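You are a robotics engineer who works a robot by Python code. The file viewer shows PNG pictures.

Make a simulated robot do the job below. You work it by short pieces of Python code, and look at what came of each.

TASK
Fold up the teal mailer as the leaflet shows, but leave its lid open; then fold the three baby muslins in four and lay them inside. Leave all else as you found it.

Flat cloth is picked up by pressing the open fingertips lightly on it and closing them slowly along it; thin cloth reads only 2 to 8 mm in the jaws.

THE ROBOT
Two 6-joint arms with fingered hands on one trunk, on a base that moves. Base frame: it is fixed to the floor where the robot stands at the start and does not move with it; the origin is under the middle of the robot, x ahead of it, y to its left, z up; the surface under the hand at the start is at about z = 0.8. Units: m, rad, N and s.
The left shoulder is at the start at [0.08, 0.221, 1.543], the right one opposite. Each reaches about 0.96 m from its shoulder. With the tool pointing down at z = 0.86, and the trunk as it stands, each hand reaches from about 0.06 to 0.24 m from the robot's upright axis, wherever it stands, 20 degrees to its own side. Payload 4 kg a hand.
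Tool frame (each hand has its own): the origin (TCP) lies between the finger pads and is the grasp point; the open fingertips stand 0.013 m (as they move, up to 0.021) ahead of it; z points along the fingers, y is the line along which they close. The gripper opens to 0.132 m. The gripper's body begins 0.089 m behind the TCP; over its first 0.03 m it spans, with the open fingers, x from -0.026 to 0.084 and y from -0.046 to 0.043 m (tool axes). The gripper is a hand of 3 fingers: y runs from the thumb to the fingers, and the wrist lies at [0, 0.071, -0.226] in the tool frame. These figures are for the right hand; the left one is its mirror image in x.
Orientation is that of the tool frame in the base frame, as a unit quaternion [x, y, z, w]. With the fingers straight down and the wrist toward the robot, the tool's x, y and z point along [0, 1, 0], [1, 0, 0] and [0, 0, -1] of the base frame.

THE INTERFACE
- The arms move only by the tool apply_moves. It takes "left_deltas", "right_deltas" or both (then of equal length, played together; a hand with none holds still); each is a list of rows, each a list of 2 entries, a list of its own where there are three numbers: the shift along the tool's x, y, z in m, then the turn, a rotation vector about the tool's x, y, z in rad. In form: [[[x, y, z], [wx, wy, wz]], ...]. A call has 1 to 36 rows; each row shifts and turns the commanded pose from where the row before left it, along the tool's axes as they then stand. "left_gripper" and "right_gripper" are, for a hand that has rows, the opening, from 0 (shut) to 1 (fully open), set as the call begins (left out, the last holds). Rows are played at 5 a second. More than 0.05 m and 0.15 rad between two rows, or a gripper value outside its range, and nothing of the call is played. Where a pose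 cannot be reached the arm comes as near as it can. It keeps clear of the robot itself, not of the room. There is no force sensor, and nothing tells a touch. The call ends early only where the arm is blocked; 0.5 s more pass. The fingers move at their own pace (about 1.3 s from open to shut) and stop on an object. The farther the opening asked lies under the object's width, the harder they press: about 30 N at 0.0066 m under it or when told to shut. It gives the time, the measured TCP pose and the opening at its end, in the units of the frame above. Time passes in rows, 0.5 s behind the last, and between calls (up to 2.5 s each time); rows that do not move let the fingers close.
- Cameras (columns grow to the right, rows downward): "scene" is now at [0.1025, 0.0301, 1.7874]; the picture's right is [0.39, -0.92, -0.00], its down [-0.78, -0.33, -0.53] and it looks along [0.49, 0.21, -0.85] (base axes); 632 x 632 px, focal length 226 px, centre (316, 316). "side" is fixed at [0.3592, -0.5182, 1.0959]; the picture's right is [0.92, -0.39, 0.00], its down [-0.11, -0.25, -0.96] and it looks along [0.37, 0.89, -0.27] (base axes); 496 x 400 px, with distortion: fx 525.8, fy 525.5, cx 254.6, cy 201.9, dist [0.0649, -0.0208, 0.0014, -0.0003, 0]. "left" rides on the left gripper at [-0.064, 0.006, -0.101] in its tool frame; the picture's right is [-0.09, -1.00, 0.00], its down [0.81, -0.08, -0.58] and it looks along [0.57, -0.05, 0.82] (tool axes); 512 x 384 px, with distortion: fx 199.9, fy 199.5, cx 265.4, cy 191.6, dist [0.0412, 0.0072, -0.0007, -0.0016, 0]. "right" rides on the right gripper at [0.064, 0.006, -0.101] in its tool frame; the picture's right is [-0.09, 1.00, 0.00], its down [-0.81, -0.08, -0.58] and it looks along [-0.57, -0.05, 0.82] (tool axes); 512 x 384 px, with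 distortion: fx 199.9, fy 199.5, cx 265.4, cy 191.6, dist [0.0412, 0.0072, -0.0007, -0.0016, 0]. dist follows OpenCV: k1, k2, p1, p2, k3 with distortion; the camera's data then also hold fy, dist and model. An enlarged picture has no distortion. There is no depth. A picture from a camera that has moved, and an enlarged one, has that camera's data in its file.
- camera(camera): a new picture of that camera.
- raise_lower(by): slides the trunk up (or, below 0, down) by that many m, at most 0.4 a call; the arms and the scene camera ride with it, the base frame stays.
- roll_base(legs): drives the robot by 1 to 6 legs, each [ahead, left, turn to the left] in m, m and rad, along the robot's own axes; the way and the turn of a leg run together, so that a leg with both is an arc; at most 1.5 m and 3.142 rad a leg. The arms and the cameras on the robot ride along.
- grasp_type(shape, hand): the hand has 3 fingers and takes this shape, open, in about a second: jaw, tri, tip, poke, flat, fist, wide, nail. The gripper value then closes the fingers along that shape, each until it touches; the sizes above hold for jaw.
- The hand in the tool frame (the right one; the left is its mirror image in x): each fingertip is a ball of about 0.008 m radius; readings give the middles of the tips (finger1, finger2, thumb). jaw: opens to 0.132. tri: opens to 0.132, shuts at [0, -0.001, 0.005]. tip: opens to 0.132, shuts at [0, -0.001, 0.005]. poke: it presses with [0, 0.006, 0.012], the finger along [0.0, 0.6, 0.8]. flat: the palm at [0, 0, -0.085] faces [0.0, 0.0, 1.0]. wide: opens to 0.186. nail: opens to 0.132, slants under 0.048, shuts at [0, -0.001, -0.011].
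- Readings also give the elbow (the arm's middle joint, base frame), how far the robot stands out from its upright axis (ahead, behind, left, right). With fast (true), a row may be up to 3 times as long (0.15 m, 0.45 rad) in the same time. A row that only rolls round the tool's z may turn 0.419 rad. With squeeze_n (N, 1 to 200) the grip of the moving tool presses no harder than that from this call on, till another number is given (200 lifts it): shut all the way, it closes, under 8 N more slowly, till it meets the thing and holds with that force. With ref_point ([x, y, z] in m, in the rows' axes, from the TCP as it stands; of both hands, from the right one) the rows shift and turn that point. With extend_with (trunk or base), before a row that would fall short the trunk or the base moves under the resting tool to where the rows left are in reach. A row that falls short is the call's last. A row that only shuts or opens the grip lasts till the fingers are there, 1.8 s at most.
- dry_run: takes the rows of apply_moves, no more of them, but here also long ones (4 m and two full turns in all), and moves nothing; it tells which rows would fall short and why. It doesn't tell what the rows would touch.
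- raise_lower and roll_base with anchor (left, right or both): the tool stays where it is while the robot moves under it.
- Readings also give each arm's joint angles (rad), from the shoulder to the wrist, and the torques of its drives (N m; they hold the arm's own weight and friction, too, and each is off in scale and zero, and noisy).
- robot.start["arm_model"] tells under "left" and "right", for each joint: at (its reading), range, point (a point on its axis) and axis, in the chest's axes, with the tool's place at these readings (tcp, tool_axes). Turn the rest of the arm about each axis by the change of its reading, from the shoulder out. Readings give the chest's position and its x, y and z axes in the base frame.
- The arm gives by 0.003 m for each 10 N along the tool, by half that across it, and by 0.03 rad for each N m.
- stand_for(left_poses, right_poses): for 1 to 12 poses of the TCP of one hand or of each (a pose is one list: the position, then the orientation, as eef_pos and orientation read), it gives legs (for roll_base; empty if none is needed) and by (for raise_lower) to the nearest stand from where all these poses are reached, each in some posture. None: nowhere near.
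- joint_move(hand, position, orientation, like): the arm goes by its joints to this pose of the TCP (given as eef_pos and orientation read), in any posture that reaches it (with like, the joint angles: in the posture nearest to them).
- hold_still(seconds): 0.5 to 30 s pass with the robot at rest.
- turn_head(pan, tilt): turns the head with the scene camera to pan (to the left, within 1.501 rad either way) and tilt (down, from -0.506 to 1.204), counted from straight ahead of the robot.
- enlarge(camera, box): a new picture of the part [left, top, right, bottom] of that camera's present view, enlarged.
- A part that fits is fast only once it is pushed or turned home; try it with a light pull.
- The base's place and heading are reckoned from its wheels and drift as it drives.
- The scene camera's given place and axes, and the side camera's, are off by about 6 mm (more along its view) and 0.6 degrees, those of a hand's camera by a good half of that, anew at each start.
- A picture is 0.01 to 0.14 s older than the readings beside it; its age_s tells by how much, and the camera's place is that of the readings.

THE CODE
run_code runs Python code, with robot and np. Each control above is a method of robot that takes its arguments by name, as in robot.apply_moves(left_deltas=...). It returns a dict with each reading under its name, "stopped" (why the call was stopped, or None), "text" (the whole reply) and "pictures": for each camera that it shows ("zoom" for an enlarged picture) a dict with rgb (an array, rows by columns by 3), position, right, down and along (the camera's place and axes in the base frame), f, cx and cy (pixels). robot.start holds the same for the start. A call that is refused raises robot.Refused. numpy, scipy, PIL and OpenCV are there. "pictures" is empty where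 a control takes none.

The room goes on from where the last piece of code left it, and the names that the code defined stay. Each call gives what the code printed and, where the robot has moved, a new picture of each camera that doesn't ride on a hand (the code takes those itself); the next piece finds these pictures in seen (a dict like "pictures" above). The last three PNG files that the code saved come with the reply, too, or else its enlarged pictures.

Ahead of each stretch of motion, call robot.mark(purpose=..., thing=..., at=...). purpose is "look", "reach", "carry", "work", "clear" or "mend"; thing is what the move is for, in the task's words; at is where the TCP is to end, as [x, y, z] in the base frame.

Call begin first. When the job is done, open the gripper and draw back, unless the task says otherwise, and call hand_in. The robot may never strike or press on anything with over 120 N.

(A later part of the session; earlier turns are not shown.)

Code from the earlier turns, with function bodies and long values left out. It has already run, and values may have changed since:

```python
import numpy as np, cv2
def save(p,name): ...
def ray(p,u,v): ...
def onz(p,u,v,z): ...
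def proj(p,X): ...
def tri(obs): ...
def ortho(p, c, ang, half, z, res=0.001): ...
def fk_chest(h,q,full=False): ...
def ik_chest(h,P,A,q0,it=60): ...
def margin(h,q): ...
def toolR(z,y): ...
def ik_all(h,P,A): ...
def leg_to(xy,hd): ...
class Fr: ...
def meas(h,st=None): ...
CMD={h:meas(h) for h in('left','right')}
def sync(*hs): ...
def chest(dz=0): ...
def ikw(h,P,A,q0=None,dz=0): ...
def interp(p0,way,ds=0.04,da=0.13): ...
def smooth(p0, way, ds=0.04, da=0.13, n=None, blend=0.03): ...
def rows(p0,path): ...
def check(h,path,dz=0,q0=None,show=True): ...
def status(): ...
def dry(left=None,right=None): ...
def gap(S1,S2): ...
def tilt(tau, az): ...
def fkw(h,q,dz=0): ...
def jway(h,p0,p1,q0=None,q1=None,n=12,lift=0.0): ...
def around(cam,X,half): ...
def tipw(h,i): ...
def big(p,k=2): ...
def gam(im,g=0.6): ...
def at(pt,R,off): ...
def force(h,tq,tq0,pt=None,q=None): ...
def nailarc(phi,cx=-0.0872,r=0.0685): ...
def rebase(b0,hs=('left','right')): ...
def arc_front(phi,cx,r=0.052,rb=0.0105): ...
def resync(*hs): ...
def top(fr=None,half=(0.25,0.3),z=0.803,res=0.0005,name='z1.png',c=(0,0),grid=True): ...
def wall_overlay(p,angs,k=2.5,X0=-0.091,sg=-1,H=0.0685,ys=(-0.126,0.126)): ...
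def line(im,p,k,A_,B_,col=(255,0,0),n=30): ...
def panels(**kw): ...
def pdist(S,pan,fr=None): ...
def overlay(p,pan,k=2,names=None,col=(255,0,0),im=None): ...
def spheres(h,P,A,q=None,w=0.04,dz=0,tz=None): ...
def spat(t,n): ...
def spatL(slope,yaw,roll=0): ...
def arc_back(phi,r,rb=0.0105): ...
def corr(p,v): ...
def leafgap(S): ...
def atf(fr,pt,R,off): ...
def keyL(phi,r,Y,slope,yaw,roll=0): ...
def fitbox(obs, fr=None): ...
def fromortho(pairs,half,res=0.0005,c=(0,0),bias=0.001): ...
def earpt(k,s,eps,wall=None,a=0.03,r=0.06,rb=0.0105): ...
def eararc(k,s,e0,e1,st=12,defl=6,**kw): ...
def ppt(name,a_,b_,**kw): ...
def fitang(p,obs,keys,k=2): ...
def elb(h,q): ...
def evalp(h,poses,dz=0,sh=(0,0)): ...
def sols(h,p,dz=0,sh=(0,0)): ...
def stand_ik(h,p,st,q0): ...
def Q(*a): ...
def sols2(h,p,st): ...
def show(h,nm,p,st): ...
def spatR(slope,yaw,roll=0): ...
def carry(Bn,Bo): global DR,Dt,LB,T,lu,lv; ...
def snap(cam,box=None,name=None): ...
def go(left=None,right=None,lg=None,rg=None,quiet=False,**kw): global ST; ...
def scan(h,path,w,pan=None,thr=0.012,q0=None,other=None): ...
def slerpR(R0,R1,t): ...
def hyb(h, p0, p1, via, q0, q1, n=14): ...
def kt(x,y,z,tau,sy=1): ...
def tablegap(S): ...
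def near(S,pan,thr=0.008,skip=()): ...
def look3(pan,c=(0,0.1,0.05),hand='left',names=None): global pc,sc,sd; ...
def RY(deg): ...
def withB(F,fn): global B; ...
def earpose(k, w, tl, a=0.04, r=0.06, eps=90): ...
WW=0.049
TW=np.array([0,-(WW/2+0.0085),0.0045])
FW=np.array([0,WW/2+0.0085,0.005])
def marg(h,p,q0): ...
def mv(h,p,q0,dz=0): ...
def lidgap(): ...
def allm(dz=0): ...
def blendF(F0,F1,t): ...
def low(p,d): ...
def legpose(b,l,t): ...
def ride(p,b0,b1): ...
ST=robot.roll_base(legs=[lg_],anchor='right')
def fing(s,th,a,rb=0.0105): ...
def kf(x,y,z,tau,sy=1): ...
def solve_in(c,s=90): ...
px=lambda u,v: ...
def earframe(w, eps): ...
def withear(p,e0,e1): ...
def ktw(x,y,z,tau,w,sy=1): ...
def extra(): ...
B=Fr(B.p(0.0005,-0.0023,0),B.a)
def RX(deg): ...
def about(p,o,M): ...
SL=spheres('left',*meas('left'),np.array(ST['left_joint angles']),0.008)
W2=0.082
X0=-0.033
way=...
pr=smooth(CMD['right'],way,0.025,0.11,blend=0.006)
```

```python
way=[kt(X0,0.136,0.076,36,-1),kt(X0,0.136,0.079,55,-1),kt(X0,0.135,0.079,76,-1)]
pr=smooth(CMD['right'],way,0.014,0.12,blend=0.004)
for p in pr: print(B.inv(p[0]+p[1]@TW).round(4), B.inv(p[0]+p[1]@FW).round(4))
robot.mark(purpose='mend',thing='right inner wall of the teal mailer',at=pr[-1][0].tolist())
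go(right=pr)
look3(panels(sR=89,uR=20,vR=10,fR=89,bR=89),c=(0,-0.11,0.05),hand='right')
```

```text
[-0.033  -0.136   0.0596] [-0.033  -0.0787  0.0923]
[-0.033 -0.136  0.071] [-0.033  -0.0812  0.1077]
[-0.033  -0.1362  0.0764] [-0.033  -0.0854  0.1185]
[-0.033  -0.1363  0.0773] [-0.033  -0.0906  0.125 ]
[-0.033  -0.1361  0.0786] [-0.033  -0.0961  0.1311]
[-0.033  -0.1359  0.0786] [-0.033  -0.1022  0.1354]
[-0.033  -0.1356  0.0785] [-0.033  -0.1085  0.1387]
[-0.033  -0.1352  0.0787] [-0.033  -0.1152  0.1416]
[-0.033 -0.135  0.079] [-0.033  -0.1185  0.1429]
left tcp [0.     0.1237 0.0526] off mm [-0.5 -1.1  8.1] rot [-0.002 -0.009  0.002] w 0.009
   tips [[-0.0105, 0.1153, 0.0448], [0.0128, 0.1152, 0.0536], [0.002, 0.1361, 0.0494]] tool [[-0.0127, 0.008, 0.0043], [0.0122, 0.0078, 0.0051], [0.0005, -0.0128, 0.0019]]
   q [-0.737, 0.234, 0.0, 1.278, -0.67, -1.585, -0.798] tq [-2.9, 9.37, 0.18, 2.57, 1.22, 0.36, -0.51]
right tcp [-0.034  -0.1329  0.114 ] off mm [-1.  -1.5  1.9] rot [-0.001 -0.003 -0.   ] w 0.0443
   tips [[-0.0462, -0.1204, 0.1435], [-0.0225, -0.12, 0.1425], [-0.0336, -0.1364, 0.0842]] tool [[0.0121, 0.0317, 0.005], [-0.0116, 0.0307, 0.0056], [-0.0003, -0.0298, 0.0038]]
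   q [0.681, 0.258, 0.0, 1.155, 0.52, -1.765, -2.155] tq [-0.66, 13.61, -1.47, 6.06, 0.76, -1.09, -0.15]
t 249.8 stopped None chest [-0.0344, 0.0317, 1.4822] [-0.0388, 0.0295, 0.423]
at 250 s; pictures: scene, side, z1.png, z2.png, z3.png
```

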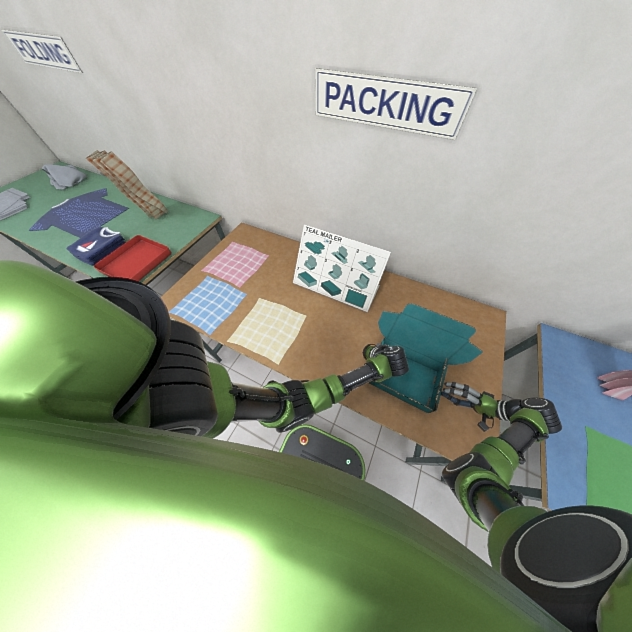

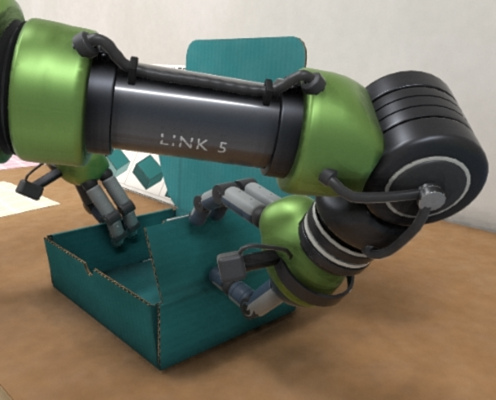

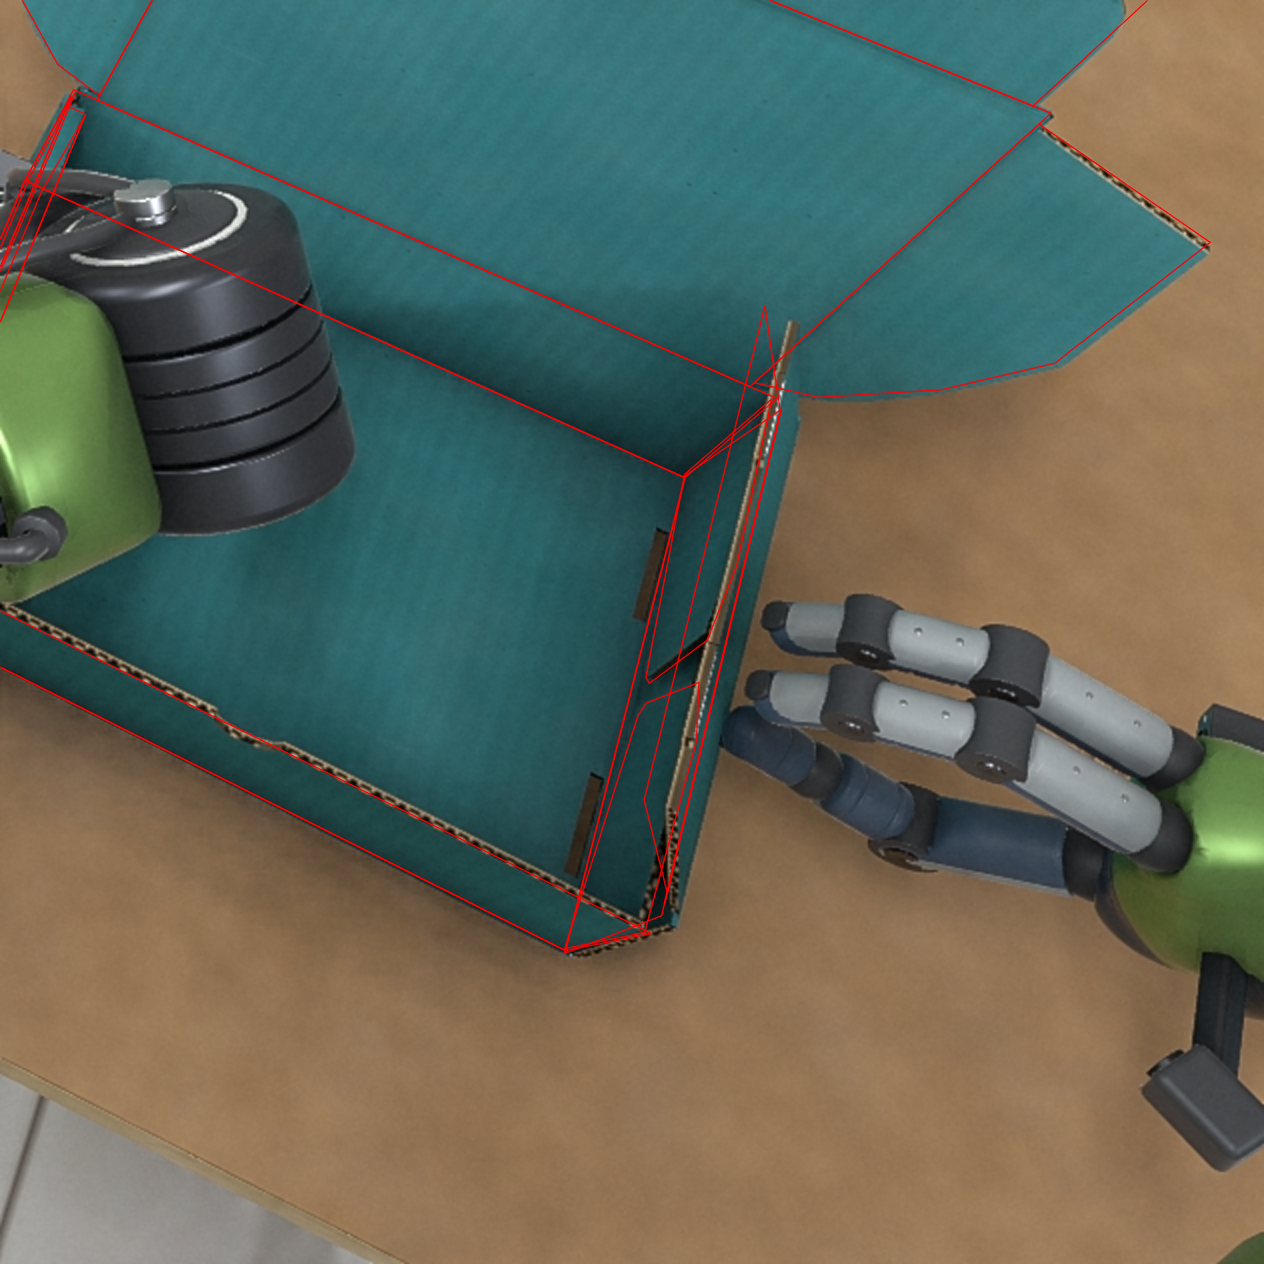

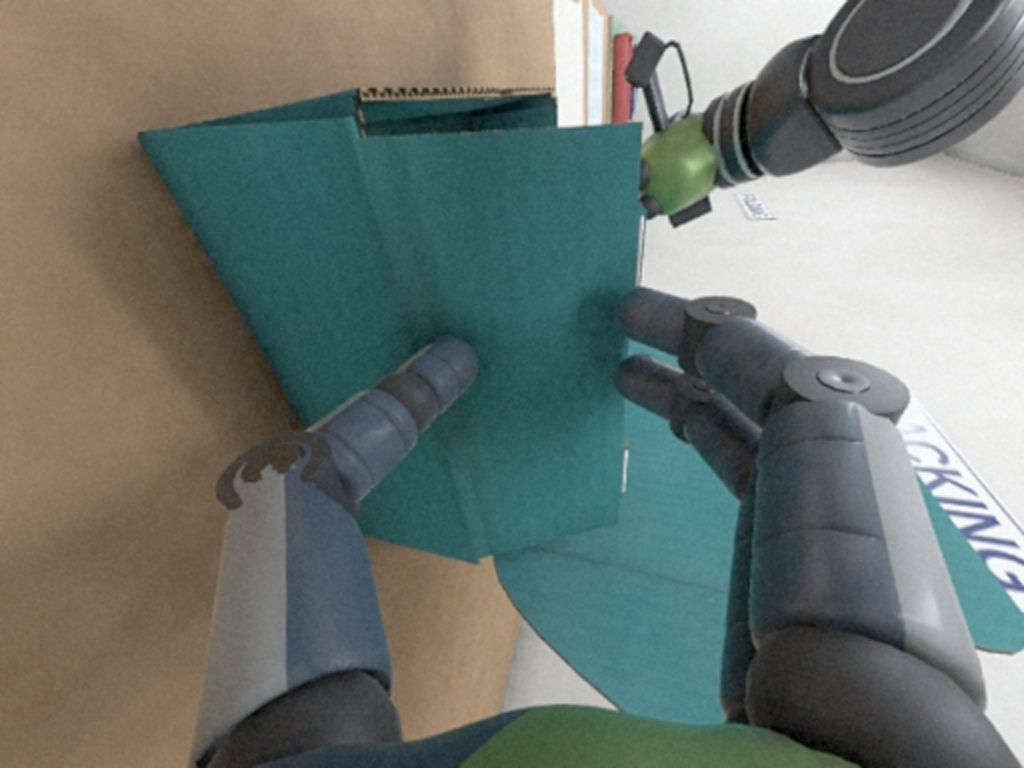

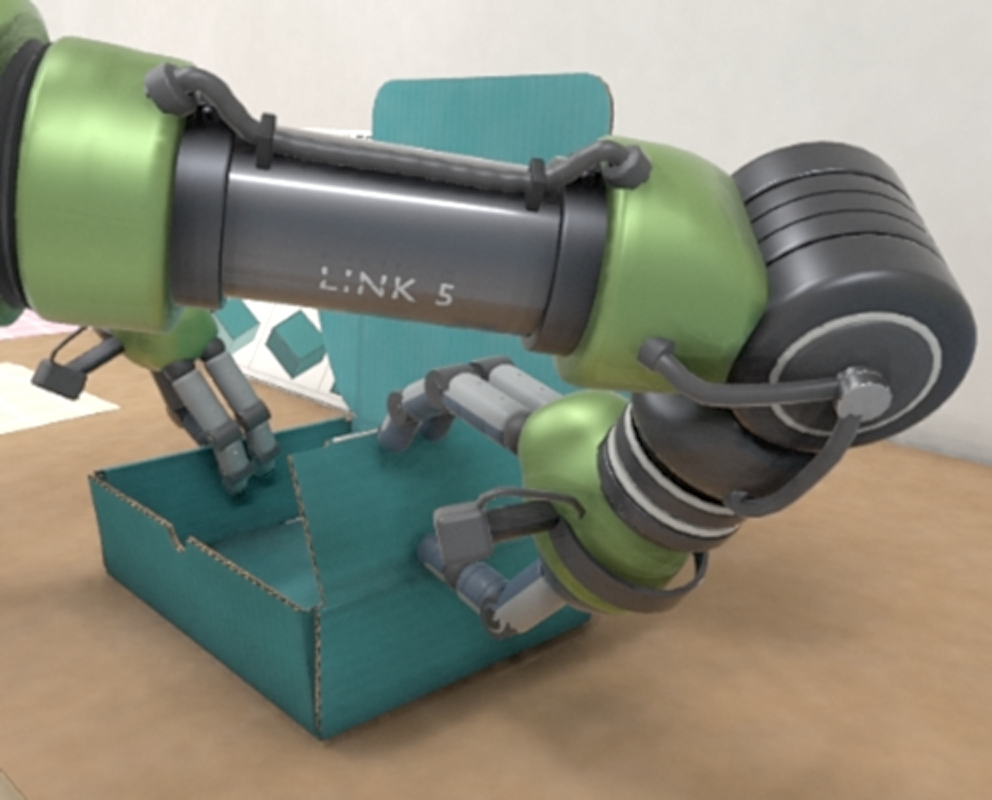

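```python
way=[kt(X0,0.138,0.068,76,-1),kt(X0,0.137,0.055,72,-1)]
pr=smooth(CMD['right'],way,0.010,0.12,blend=0.004)
robot.mark(purpose='mend',thing='right side wall of the teal mailer',at=pr[-1][0].tolist())
go(right=pr)
look3(panels(sR=89,uR=20,vR=10,fR=89,bR=89),c=(0,-0.11,0.05),hand='right')
```

```text
left tcp [-0.      0.1232  0.0525] off mm [-0.5 -1.6  8. ] rot [-0.002 -0.009  0.002] w 0.0093
   tips [[-0.0106, 0.1148, 0.0447], [0.0127, 0.1147, 0.0535], [0.0019, 0.1356, 0.0493]] tool [[-0.0127, 0.008, 0.0043], [0.0122, 0.0078, 0.0051], [0.0005, -0.0128, 0.0019]]
   q [-0.737, 0.236, 0.0, 1.276, -0.67, -1.583, -0.796] tq [-2.03, 8.81, 0.29, 2.0, 1.24, 0.19, -0.52]
right tcp [-0.0341 -0.1332  0.0899] off mm [-1.1 -2.1  2.1] rot [ 0.003 -0.002 -0.   ] w 0.0533
   tips [[-0.0464, -0.1186, 0.1184], [-0.0219, -0.1186, 0.1196], [-0.0337, -0.1398, 0.0527]] tool [[0.0122, 0.0316, 0.0052], [-0.0123, 0.0327, 0.0048], [-0.0003, -0.0374, 0.0051]]
   q [0.665, 0.255, 0.0, 1.126, 0.466, -1.693, -2.164] tq [-1.76, 12.7, -1.3, 5.7, 0.6, -0.44, -0.01]
t 251.4 stopped None chest [-0.0348, 0.0313, 1.4821] [-0.0387, 0.0294, 0.423]
at 251 s; pictures: scene, side, z1.png, z2.png, z3.png
```

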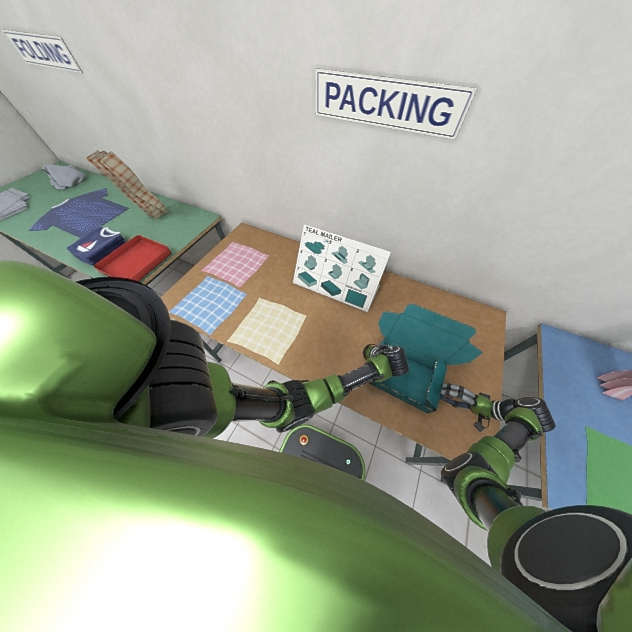

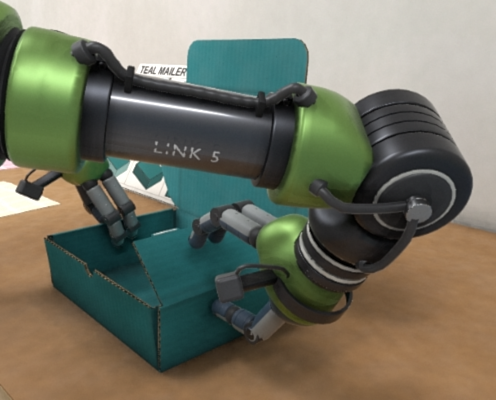

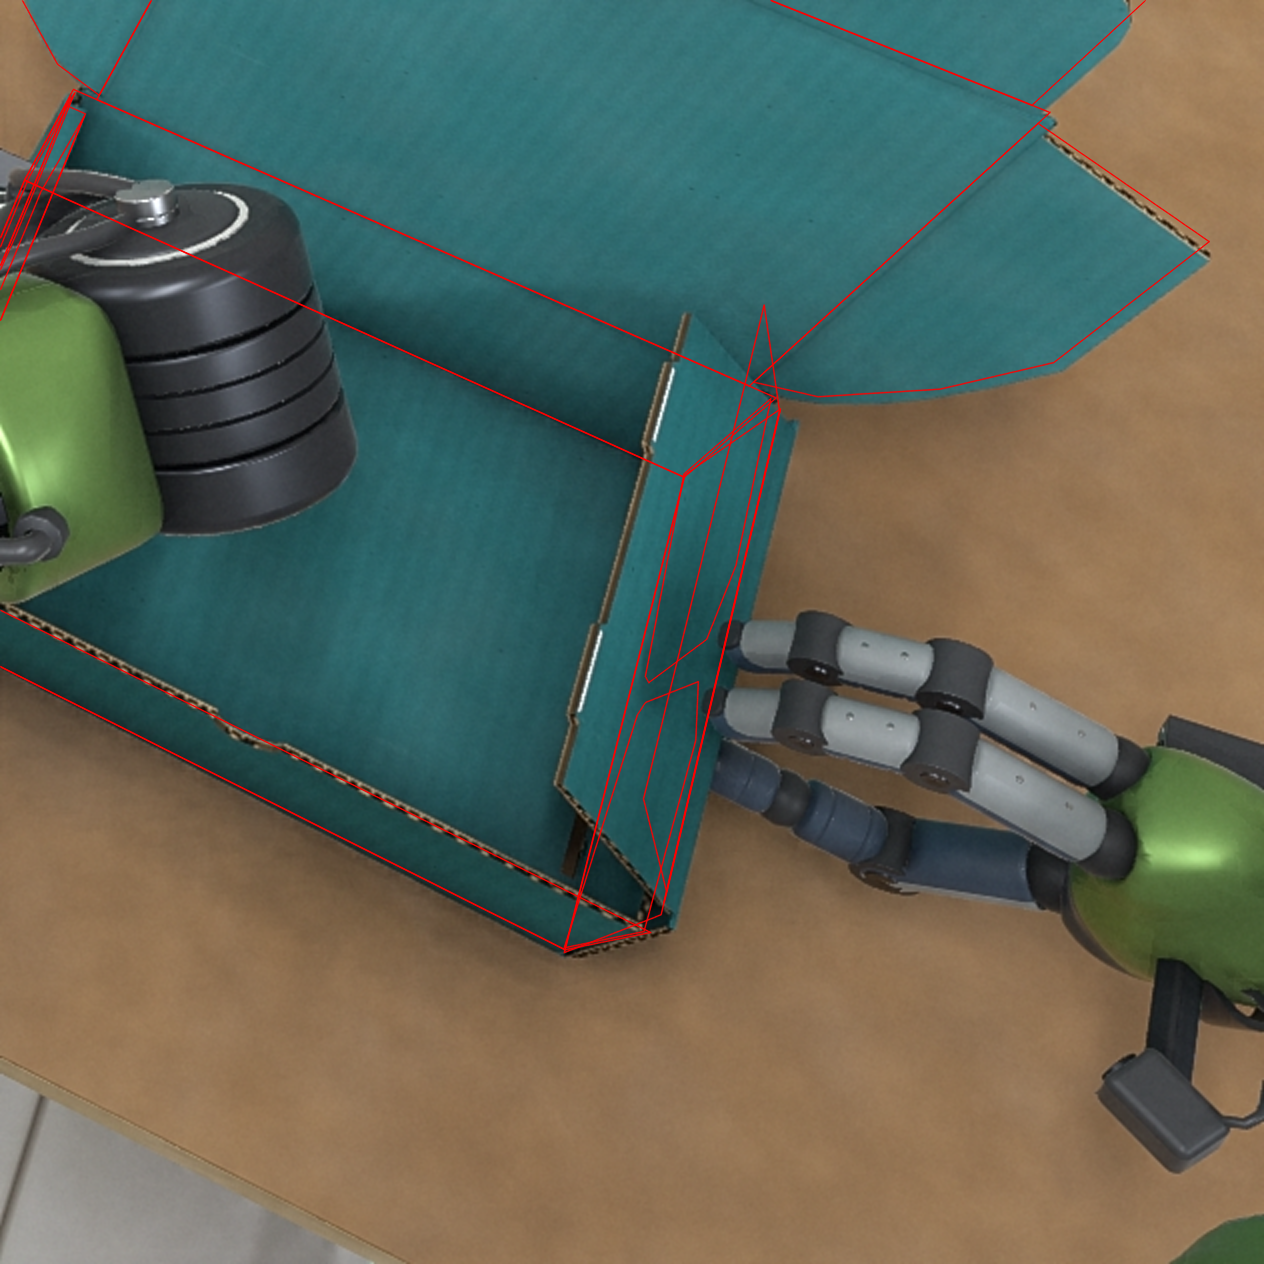

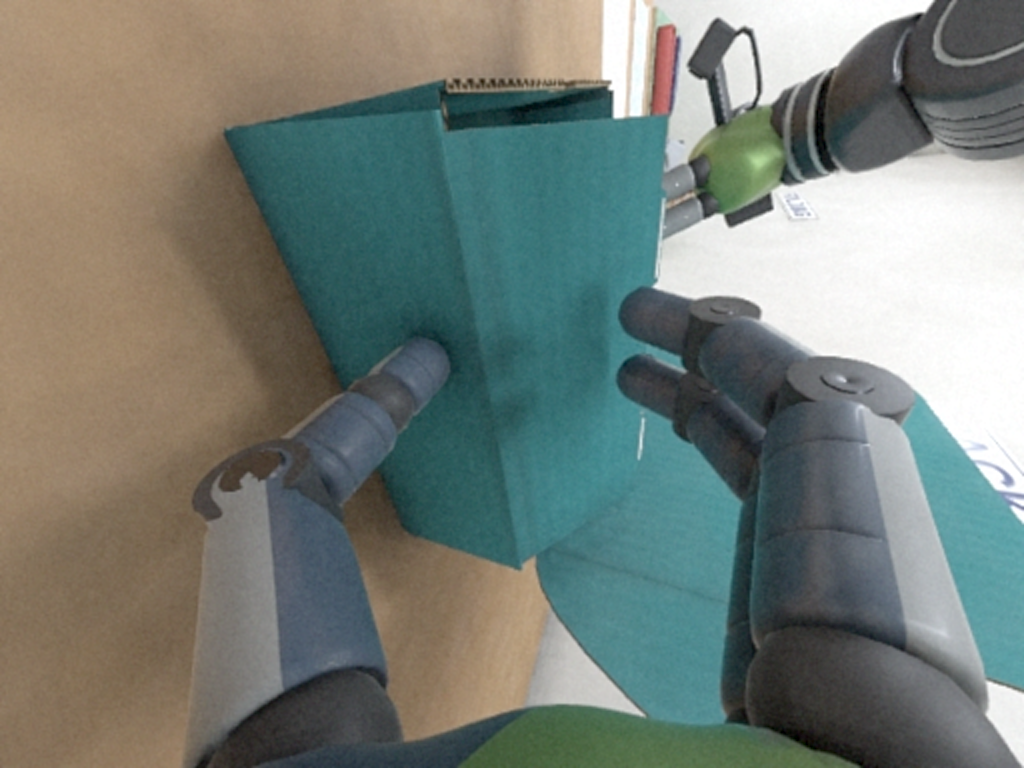

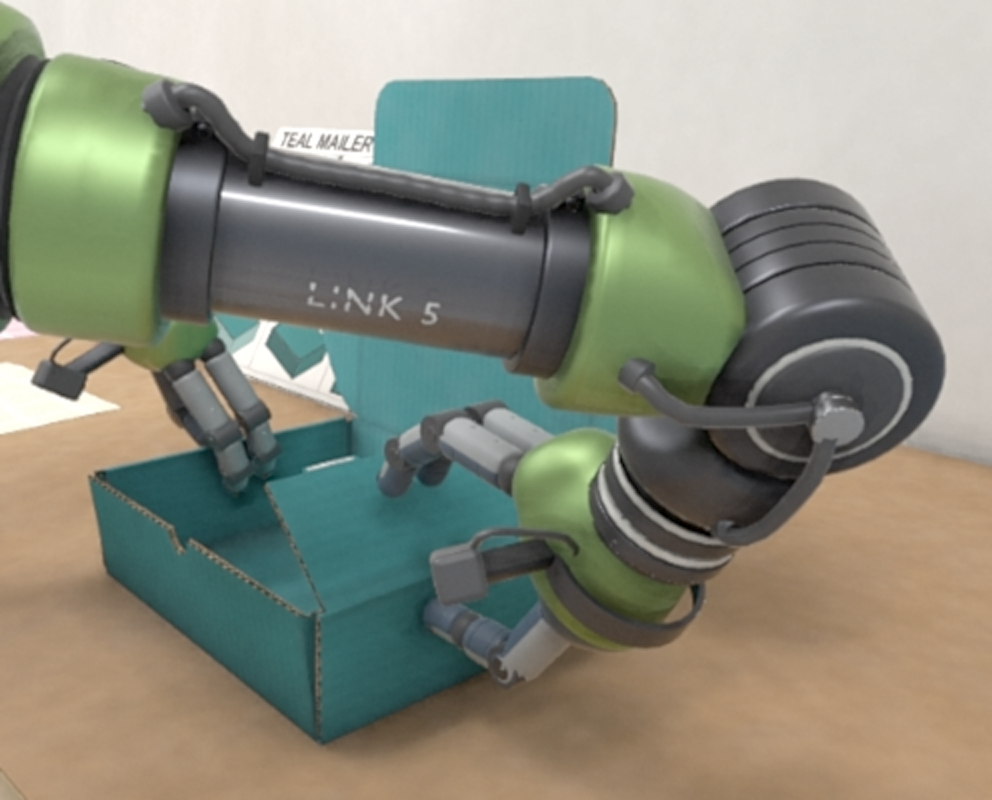

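```python
w=0.044
way=[ktw(X0,0.136,z,t,w,-1) for t,z in((56,0.055),(43,0.055),(28,0.052),(15,0.046),(6,0.036))]
pr=smooth(CMD['right'],way,0.014,0.12,blend=0.004)
SL=spheres('left',*meas('left'),np.array(ST['left_joint angles']),0.008)
qs=scan('right',pr,w,{k:v for k,v in panels(sR=90,fR=90,bR=90).items() if k in('lid','dR','f','b','tuck','base')},other=SL,thr=0.012)
print(len(pr), gap(spheres('right',*pr[-1],qs[-1],w),SL)); dry(right=pr)
```

```text
right rows 11 err 0.0000 margin 0.33 jump 0.12 q end [ 0.04  0.03  1.55 -0.6  -1.61 -1.54]
11 0.034172495983505635
every row is in reach
right fingertips at the last pose, as now bent (base frame): [[0.481, -0.014, 0.843], [0.504, -0.006, 0.843], [0.515, -0.076, 0.836]]
at 251 s; pictures: scene, side
```

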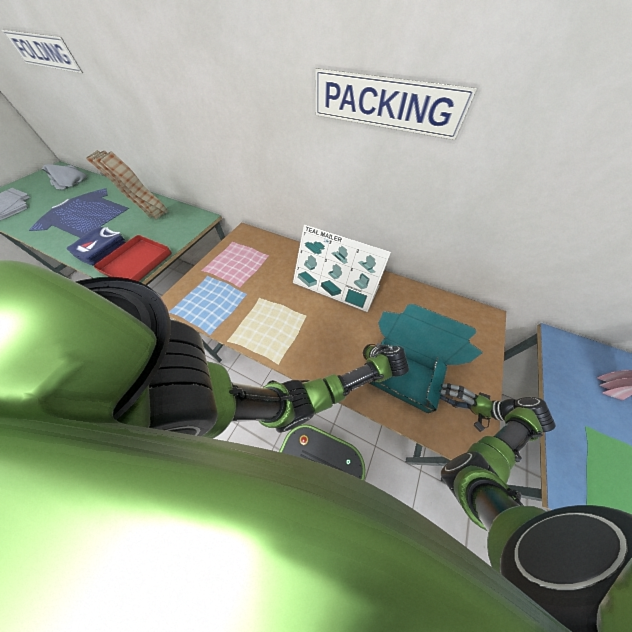

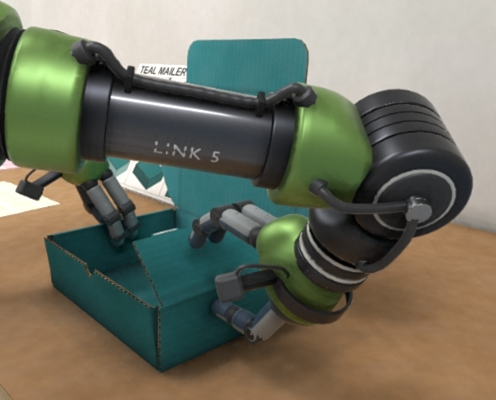

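```python
robot.mark(purpose='work',thing='right inner wall of the teal mailer',at=pr[-1][0].tolist())
go(right=pr,rg=w/0.132)
look3(panels(sR=89,uR=65,vR=62,fR=89,bR=89),c=(0,-0.09,0.05),hand='right')
```

```text
left tcp [0.0001 0.1233 0.0524] off mm [-0.4 -1.5  7.9] rot [-0.001 -0.009  0.   ] w 0.0096
   tips [[-0.0105, 0.1149, 0.0446], [0.0127, 0.1155, 0.0546], [0.002, 0.1357, 0.0493]] tool [[-0.0127, 0.008, 0.0043], [0.0126, 0.0072, 0.0038], [0.0005, -0.0128, 0.0019]]
   q [-0.737, 0.237, 0.0, 1.271, -0.67, -1.583, -0.796] tq [-1.48, 7.73, 0.29, 2.59, 0.96, -0.08, -0.59]
right tcp [-0.0341 -0.1063  0.0479] off mm [-1.1 -0.2  4.2] rot [ 0.004 -0.004 -0.   ] w 0.0446
   tips [[-0.046, -0.0755, 0.0462], [-0.0221, -0.0757, 0.0468], [-0.0338, -0.1364, 0.0403]] tool [[0.0119, 0.0304, 0.005], [-0.012, 0.0303, 0.0045], [-0.0003, -0.0307, 0.0043]]
   q [0.051, 0.012, 0.0, 1.588, -0.592, -1.613, -1.553] tq [-1.27, 8.68, -1.52, 5.08, -0.43, -0.26, -0.12]
t 254.1 stopped None chest [-0.0356, 0.0322, 1.4822] [-0.0387, 0.0294, 0.423]
at 254 s; pictures: scene, side, z1.png, z2.png, z3.png
```

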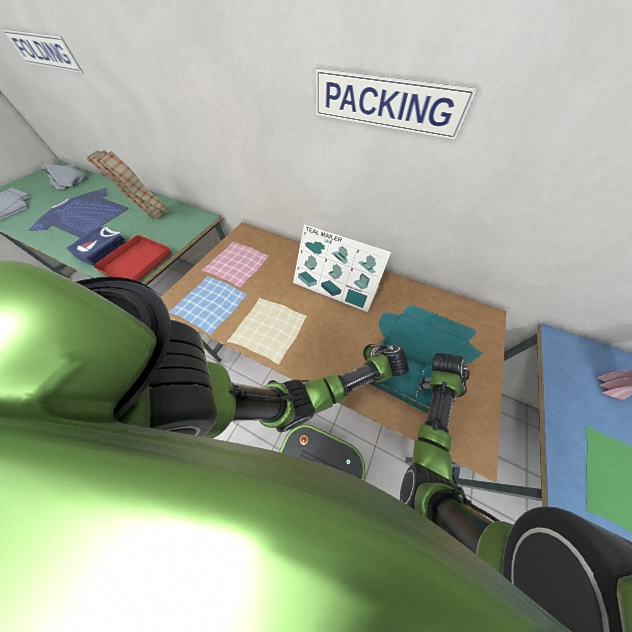

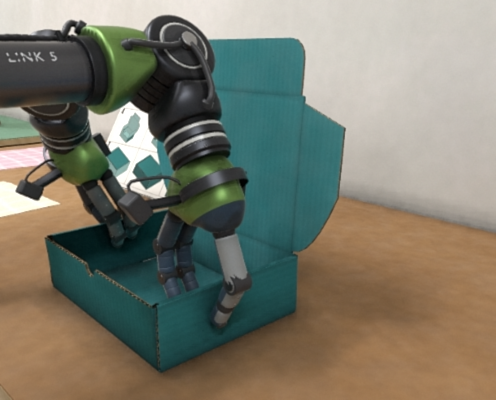

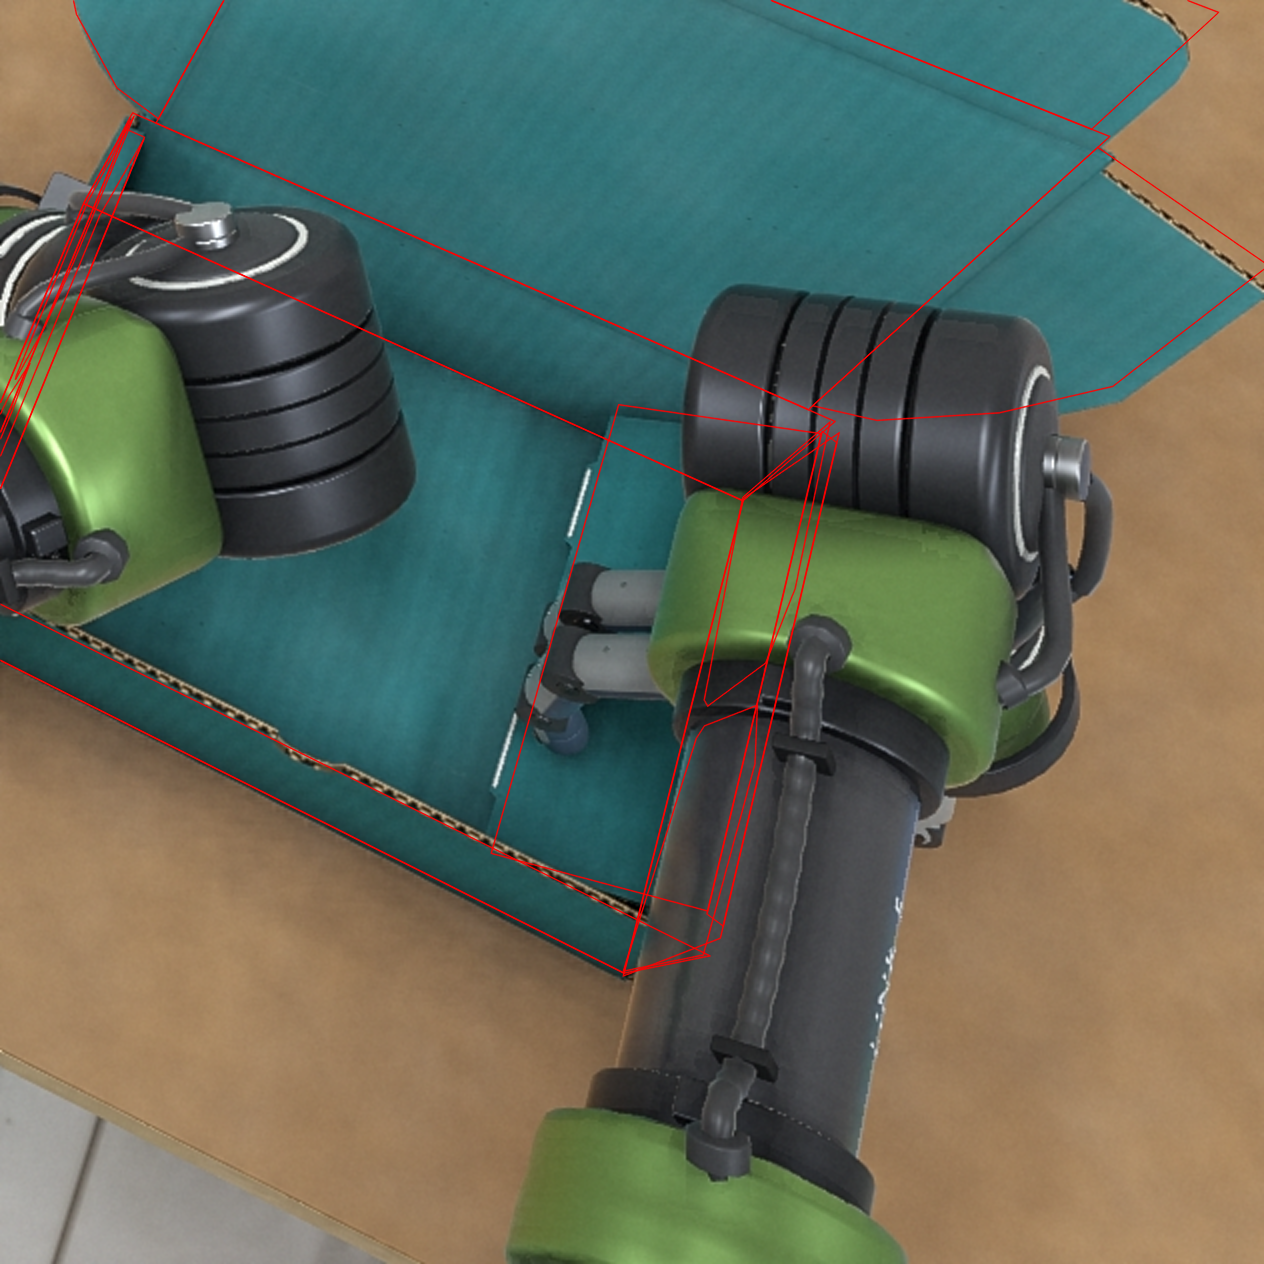

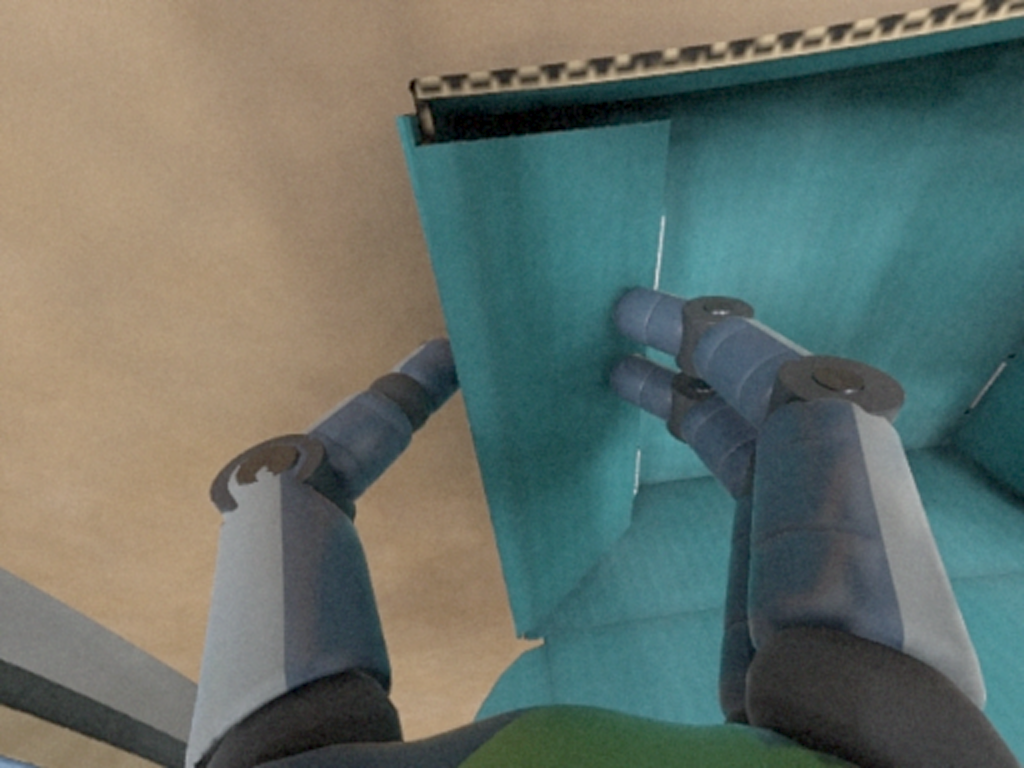

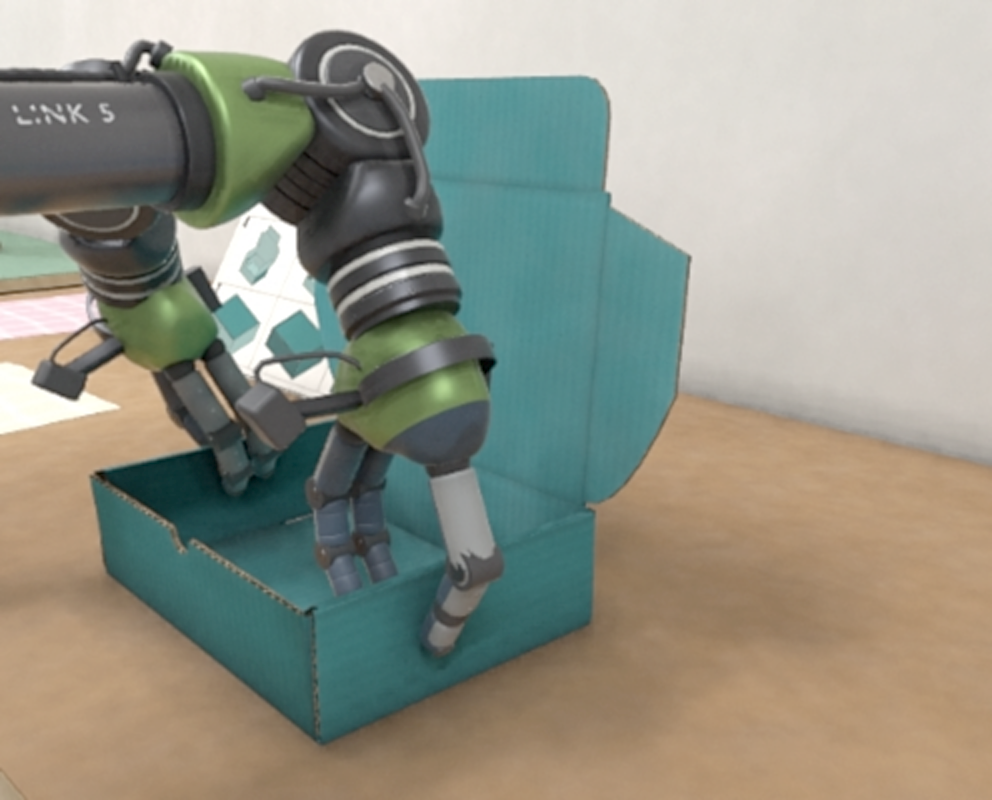

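```python
w=0.026
p1=ktw(X0,0.137,0.032,4,w,-1)
robot.mark(purpose='work',thing='right inner wall of the teal mailer',at=p1[0].tolist())
go(right=interp(CMD['right'],[p1],0.012,0.1),rg=w/0.132)
p2=(B.p(X0,-0.1225,0.034),tilt(3,90))
look3(panels(sR=89,uR=75,vR=75,fR=89,bR=89),c=(0,-0.09,0.05),hand='right')
```

```text
left tcp [0.0001 0.1235 0.0524] off mm [-0.4 -1.3  7.9] rot [-0.004 -0.009  0.002] w 0.0096
   tips [[-0.0105, 0.115, 0.0446], [0.0127, 0.1158, 0.0547], [0.002, 0.1359, 0.0492]] tool [[-0.0127, 0.008, 0.0043], [0.0126, 0.0072, 0.0038], [0.0005, -0.0128, 0.0019]]
   q [-0.738, 0.237, 0.0, 1.272, -0.668, -1.583, -0.796] tq [-1.19, 7.71, -0.11, 2.32, 0.74, -0.16, -0.54]
right tcp [-0.0339 -0.1143  0.04  ] off mm [-0.9  1.6  2. ] rot [ 0.001 -0.002  0.002] w 0.0406
   tips [[-0.0458, -0.0847, 0.037], [-0.0219, -0.0841, 0.0372], [-0.0337, -0.1403, 0.0353]] tool [[0.0118, 0.0293, 0.0051], [-0.0121, 0.0299, 0.0049], [-0.0002, -0.0263, 0.0028]]
   q [0.051, 0.017, 0.0, 1.555, -0.627, -1.592, -1.543] tq [0.31, 9.97, -1.3, 6.25, -1.57, 0.18, 0.02]
t 254.7 stopped None chest [-0.0354, 0.0327, 1.4821] [-0.0388, 0.0295, 0.423]
at 255 s; pictures: scene, side, z1.png, z2.png, z3.png
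```

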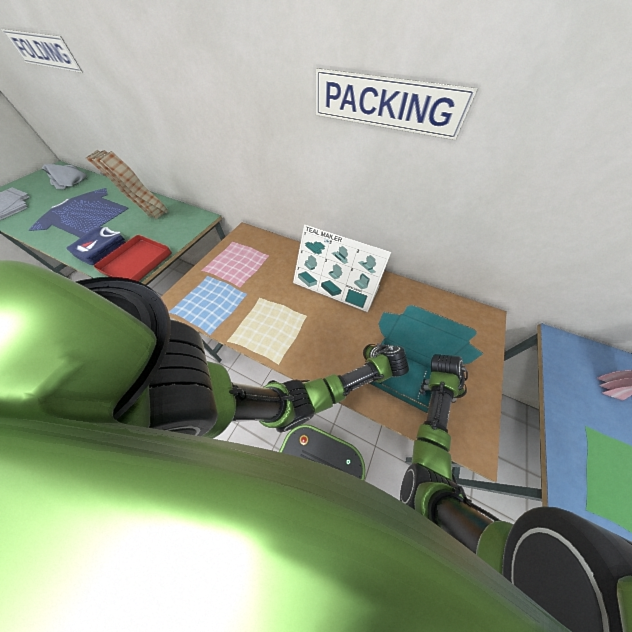

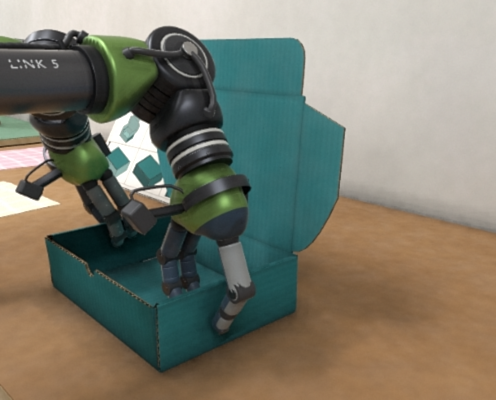

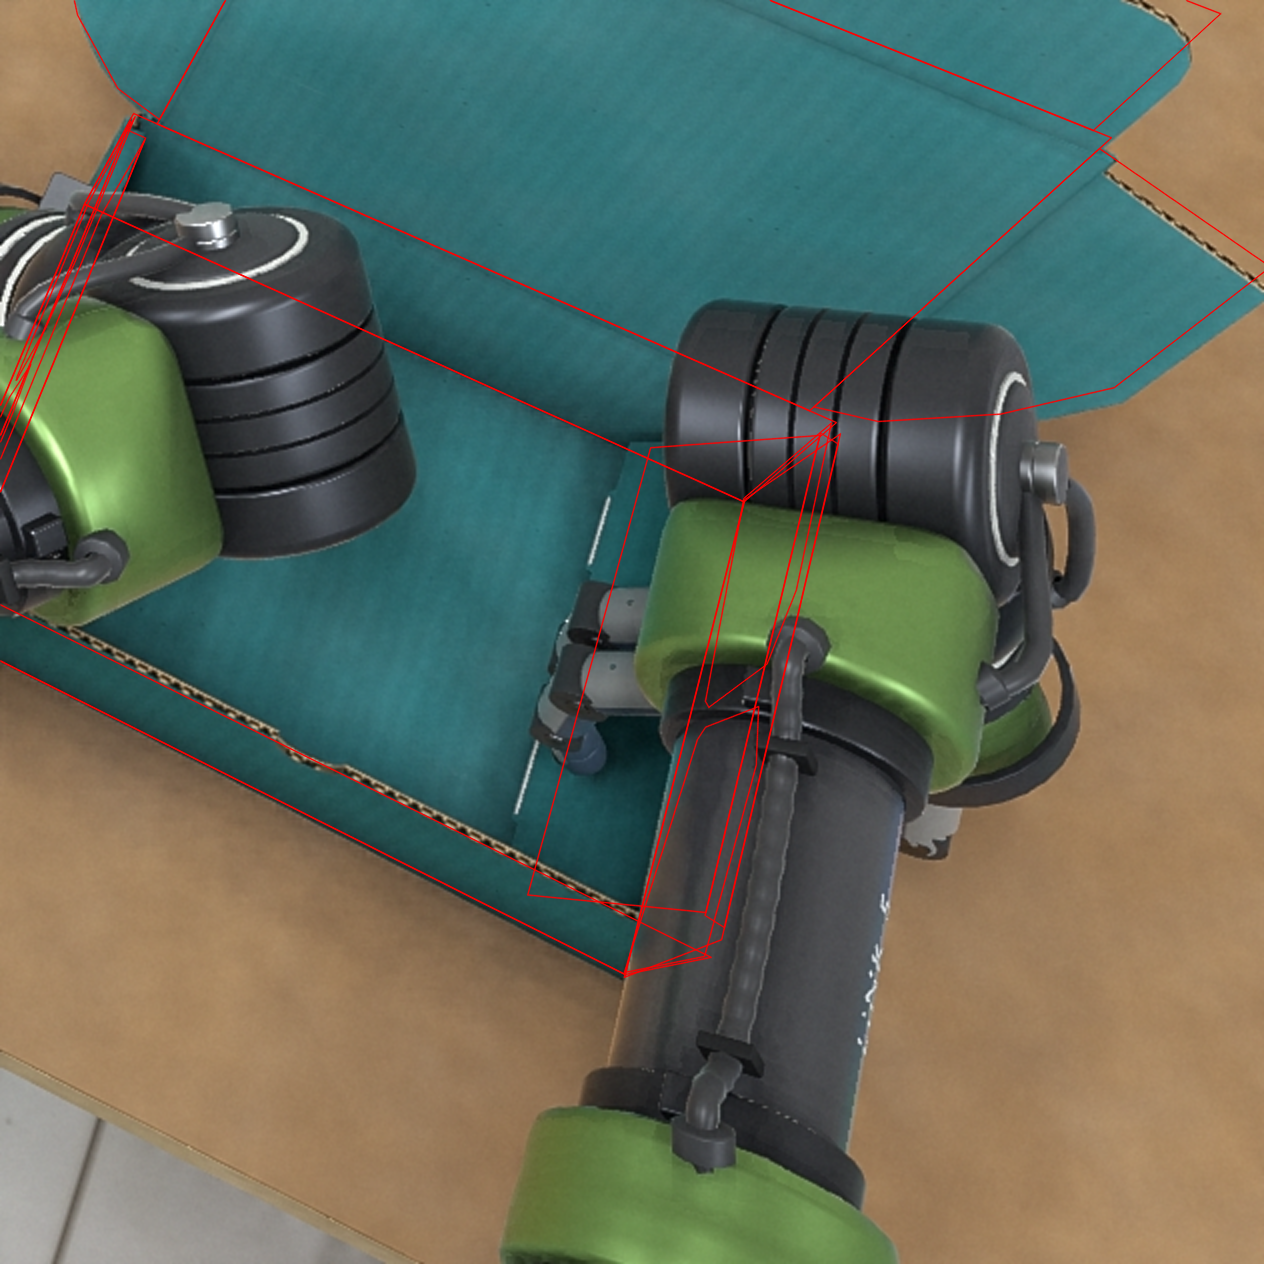

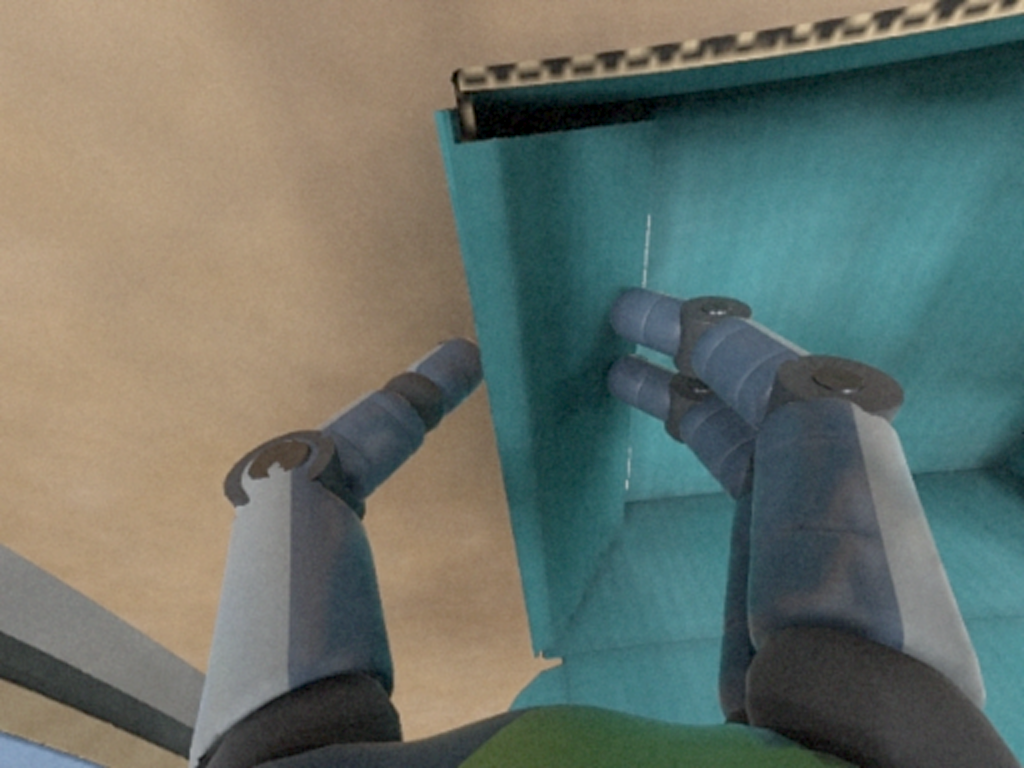

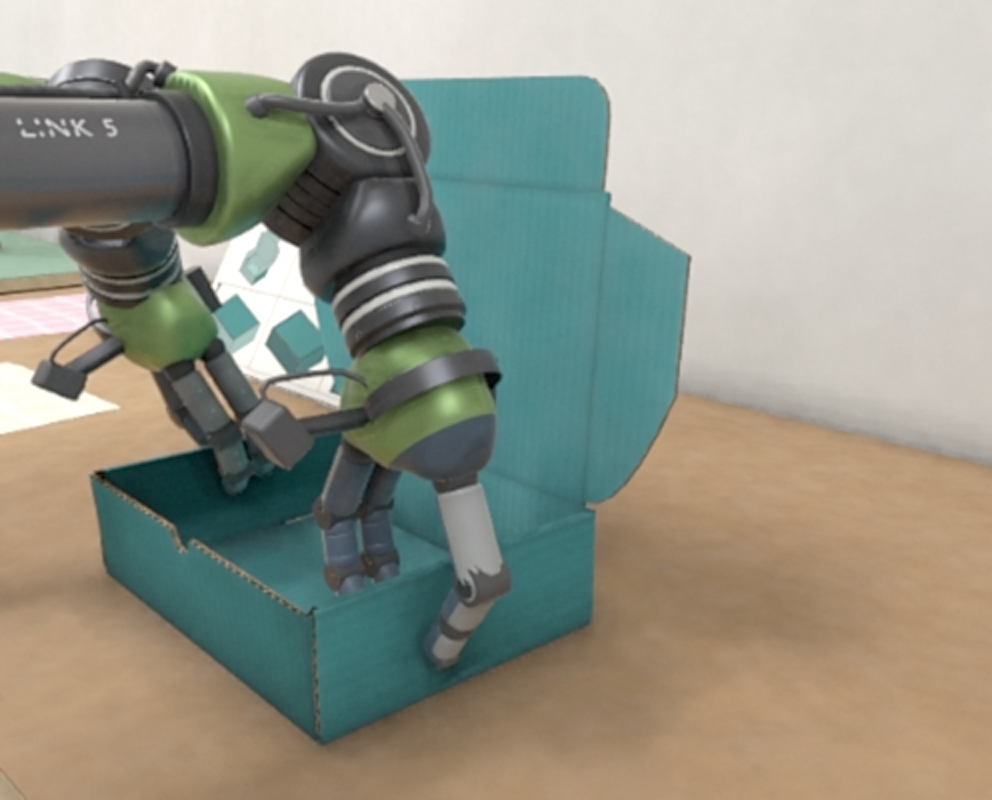

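```python
robot.mark(purpose='work',thing='right inner wall of the teal mailer',at=p2[0].tolist())
go(right=interp(CMD['right'],[p2],0.005,0.1)+[p2]*3,rg=0.0)
look3(panels(sR=90,uR=90,vR=90,fR=90,bR=90),c=(0,-0.09,0.05),hand='right')
```

```text
left tcp [0.0001 0.1233 0.0525] off mm [-0.4 -1.5  8. ] rot [-0.003 -0.009 -0.   ] w 0.0093
   tips [[-0.0105, 0.1148, 0.0447], [0.0127, 0.1155, 0.0548], [0.0013, 0.1362, 0.0488]] tool [[-0.0127, 0.008, 0.0043], [0.0126, 0.0072, 0.0038], [-0.0004, -0.0133, 0.002]]
   q [-0.738, 0.237, 0.0, 1.274, -0.67, -1.583, -0.796] tq [-0.87, 8.11, -0.15, 2.03, 0.8, -0.09, -0.53]
right tcp [-0.0342 -0.1209  0.0352] off mm [-1.2  1.6  1.2] rot [0.003 0.001 0.004] w 0.0288
   tips [[-0.0458, -0.0964, 0.0316], [-0.0225, -0.0971, 0.031], [-0.0339, -0.1398, 0.0314]] tool [[0.0115, 0.0243, 0.005], [-0.0118, 0.0235, 0.0055], [-0.0002, -0.0191, 0.0028]]
   q [0.058, 0.019, 0.0, 1.536, -0.644, -1.576, -1.539] tq [1.07, 10.36, -1.85, 6.51, -1.61, -0.23, -0.14]
t 256.4 stopped None chest [-0.0351, 0.0326, 1.4822] [-0.0387, 0.0294, 0.423]
at 257 s; pictures: scene, side, z1.png, z2.png, z3.png
```

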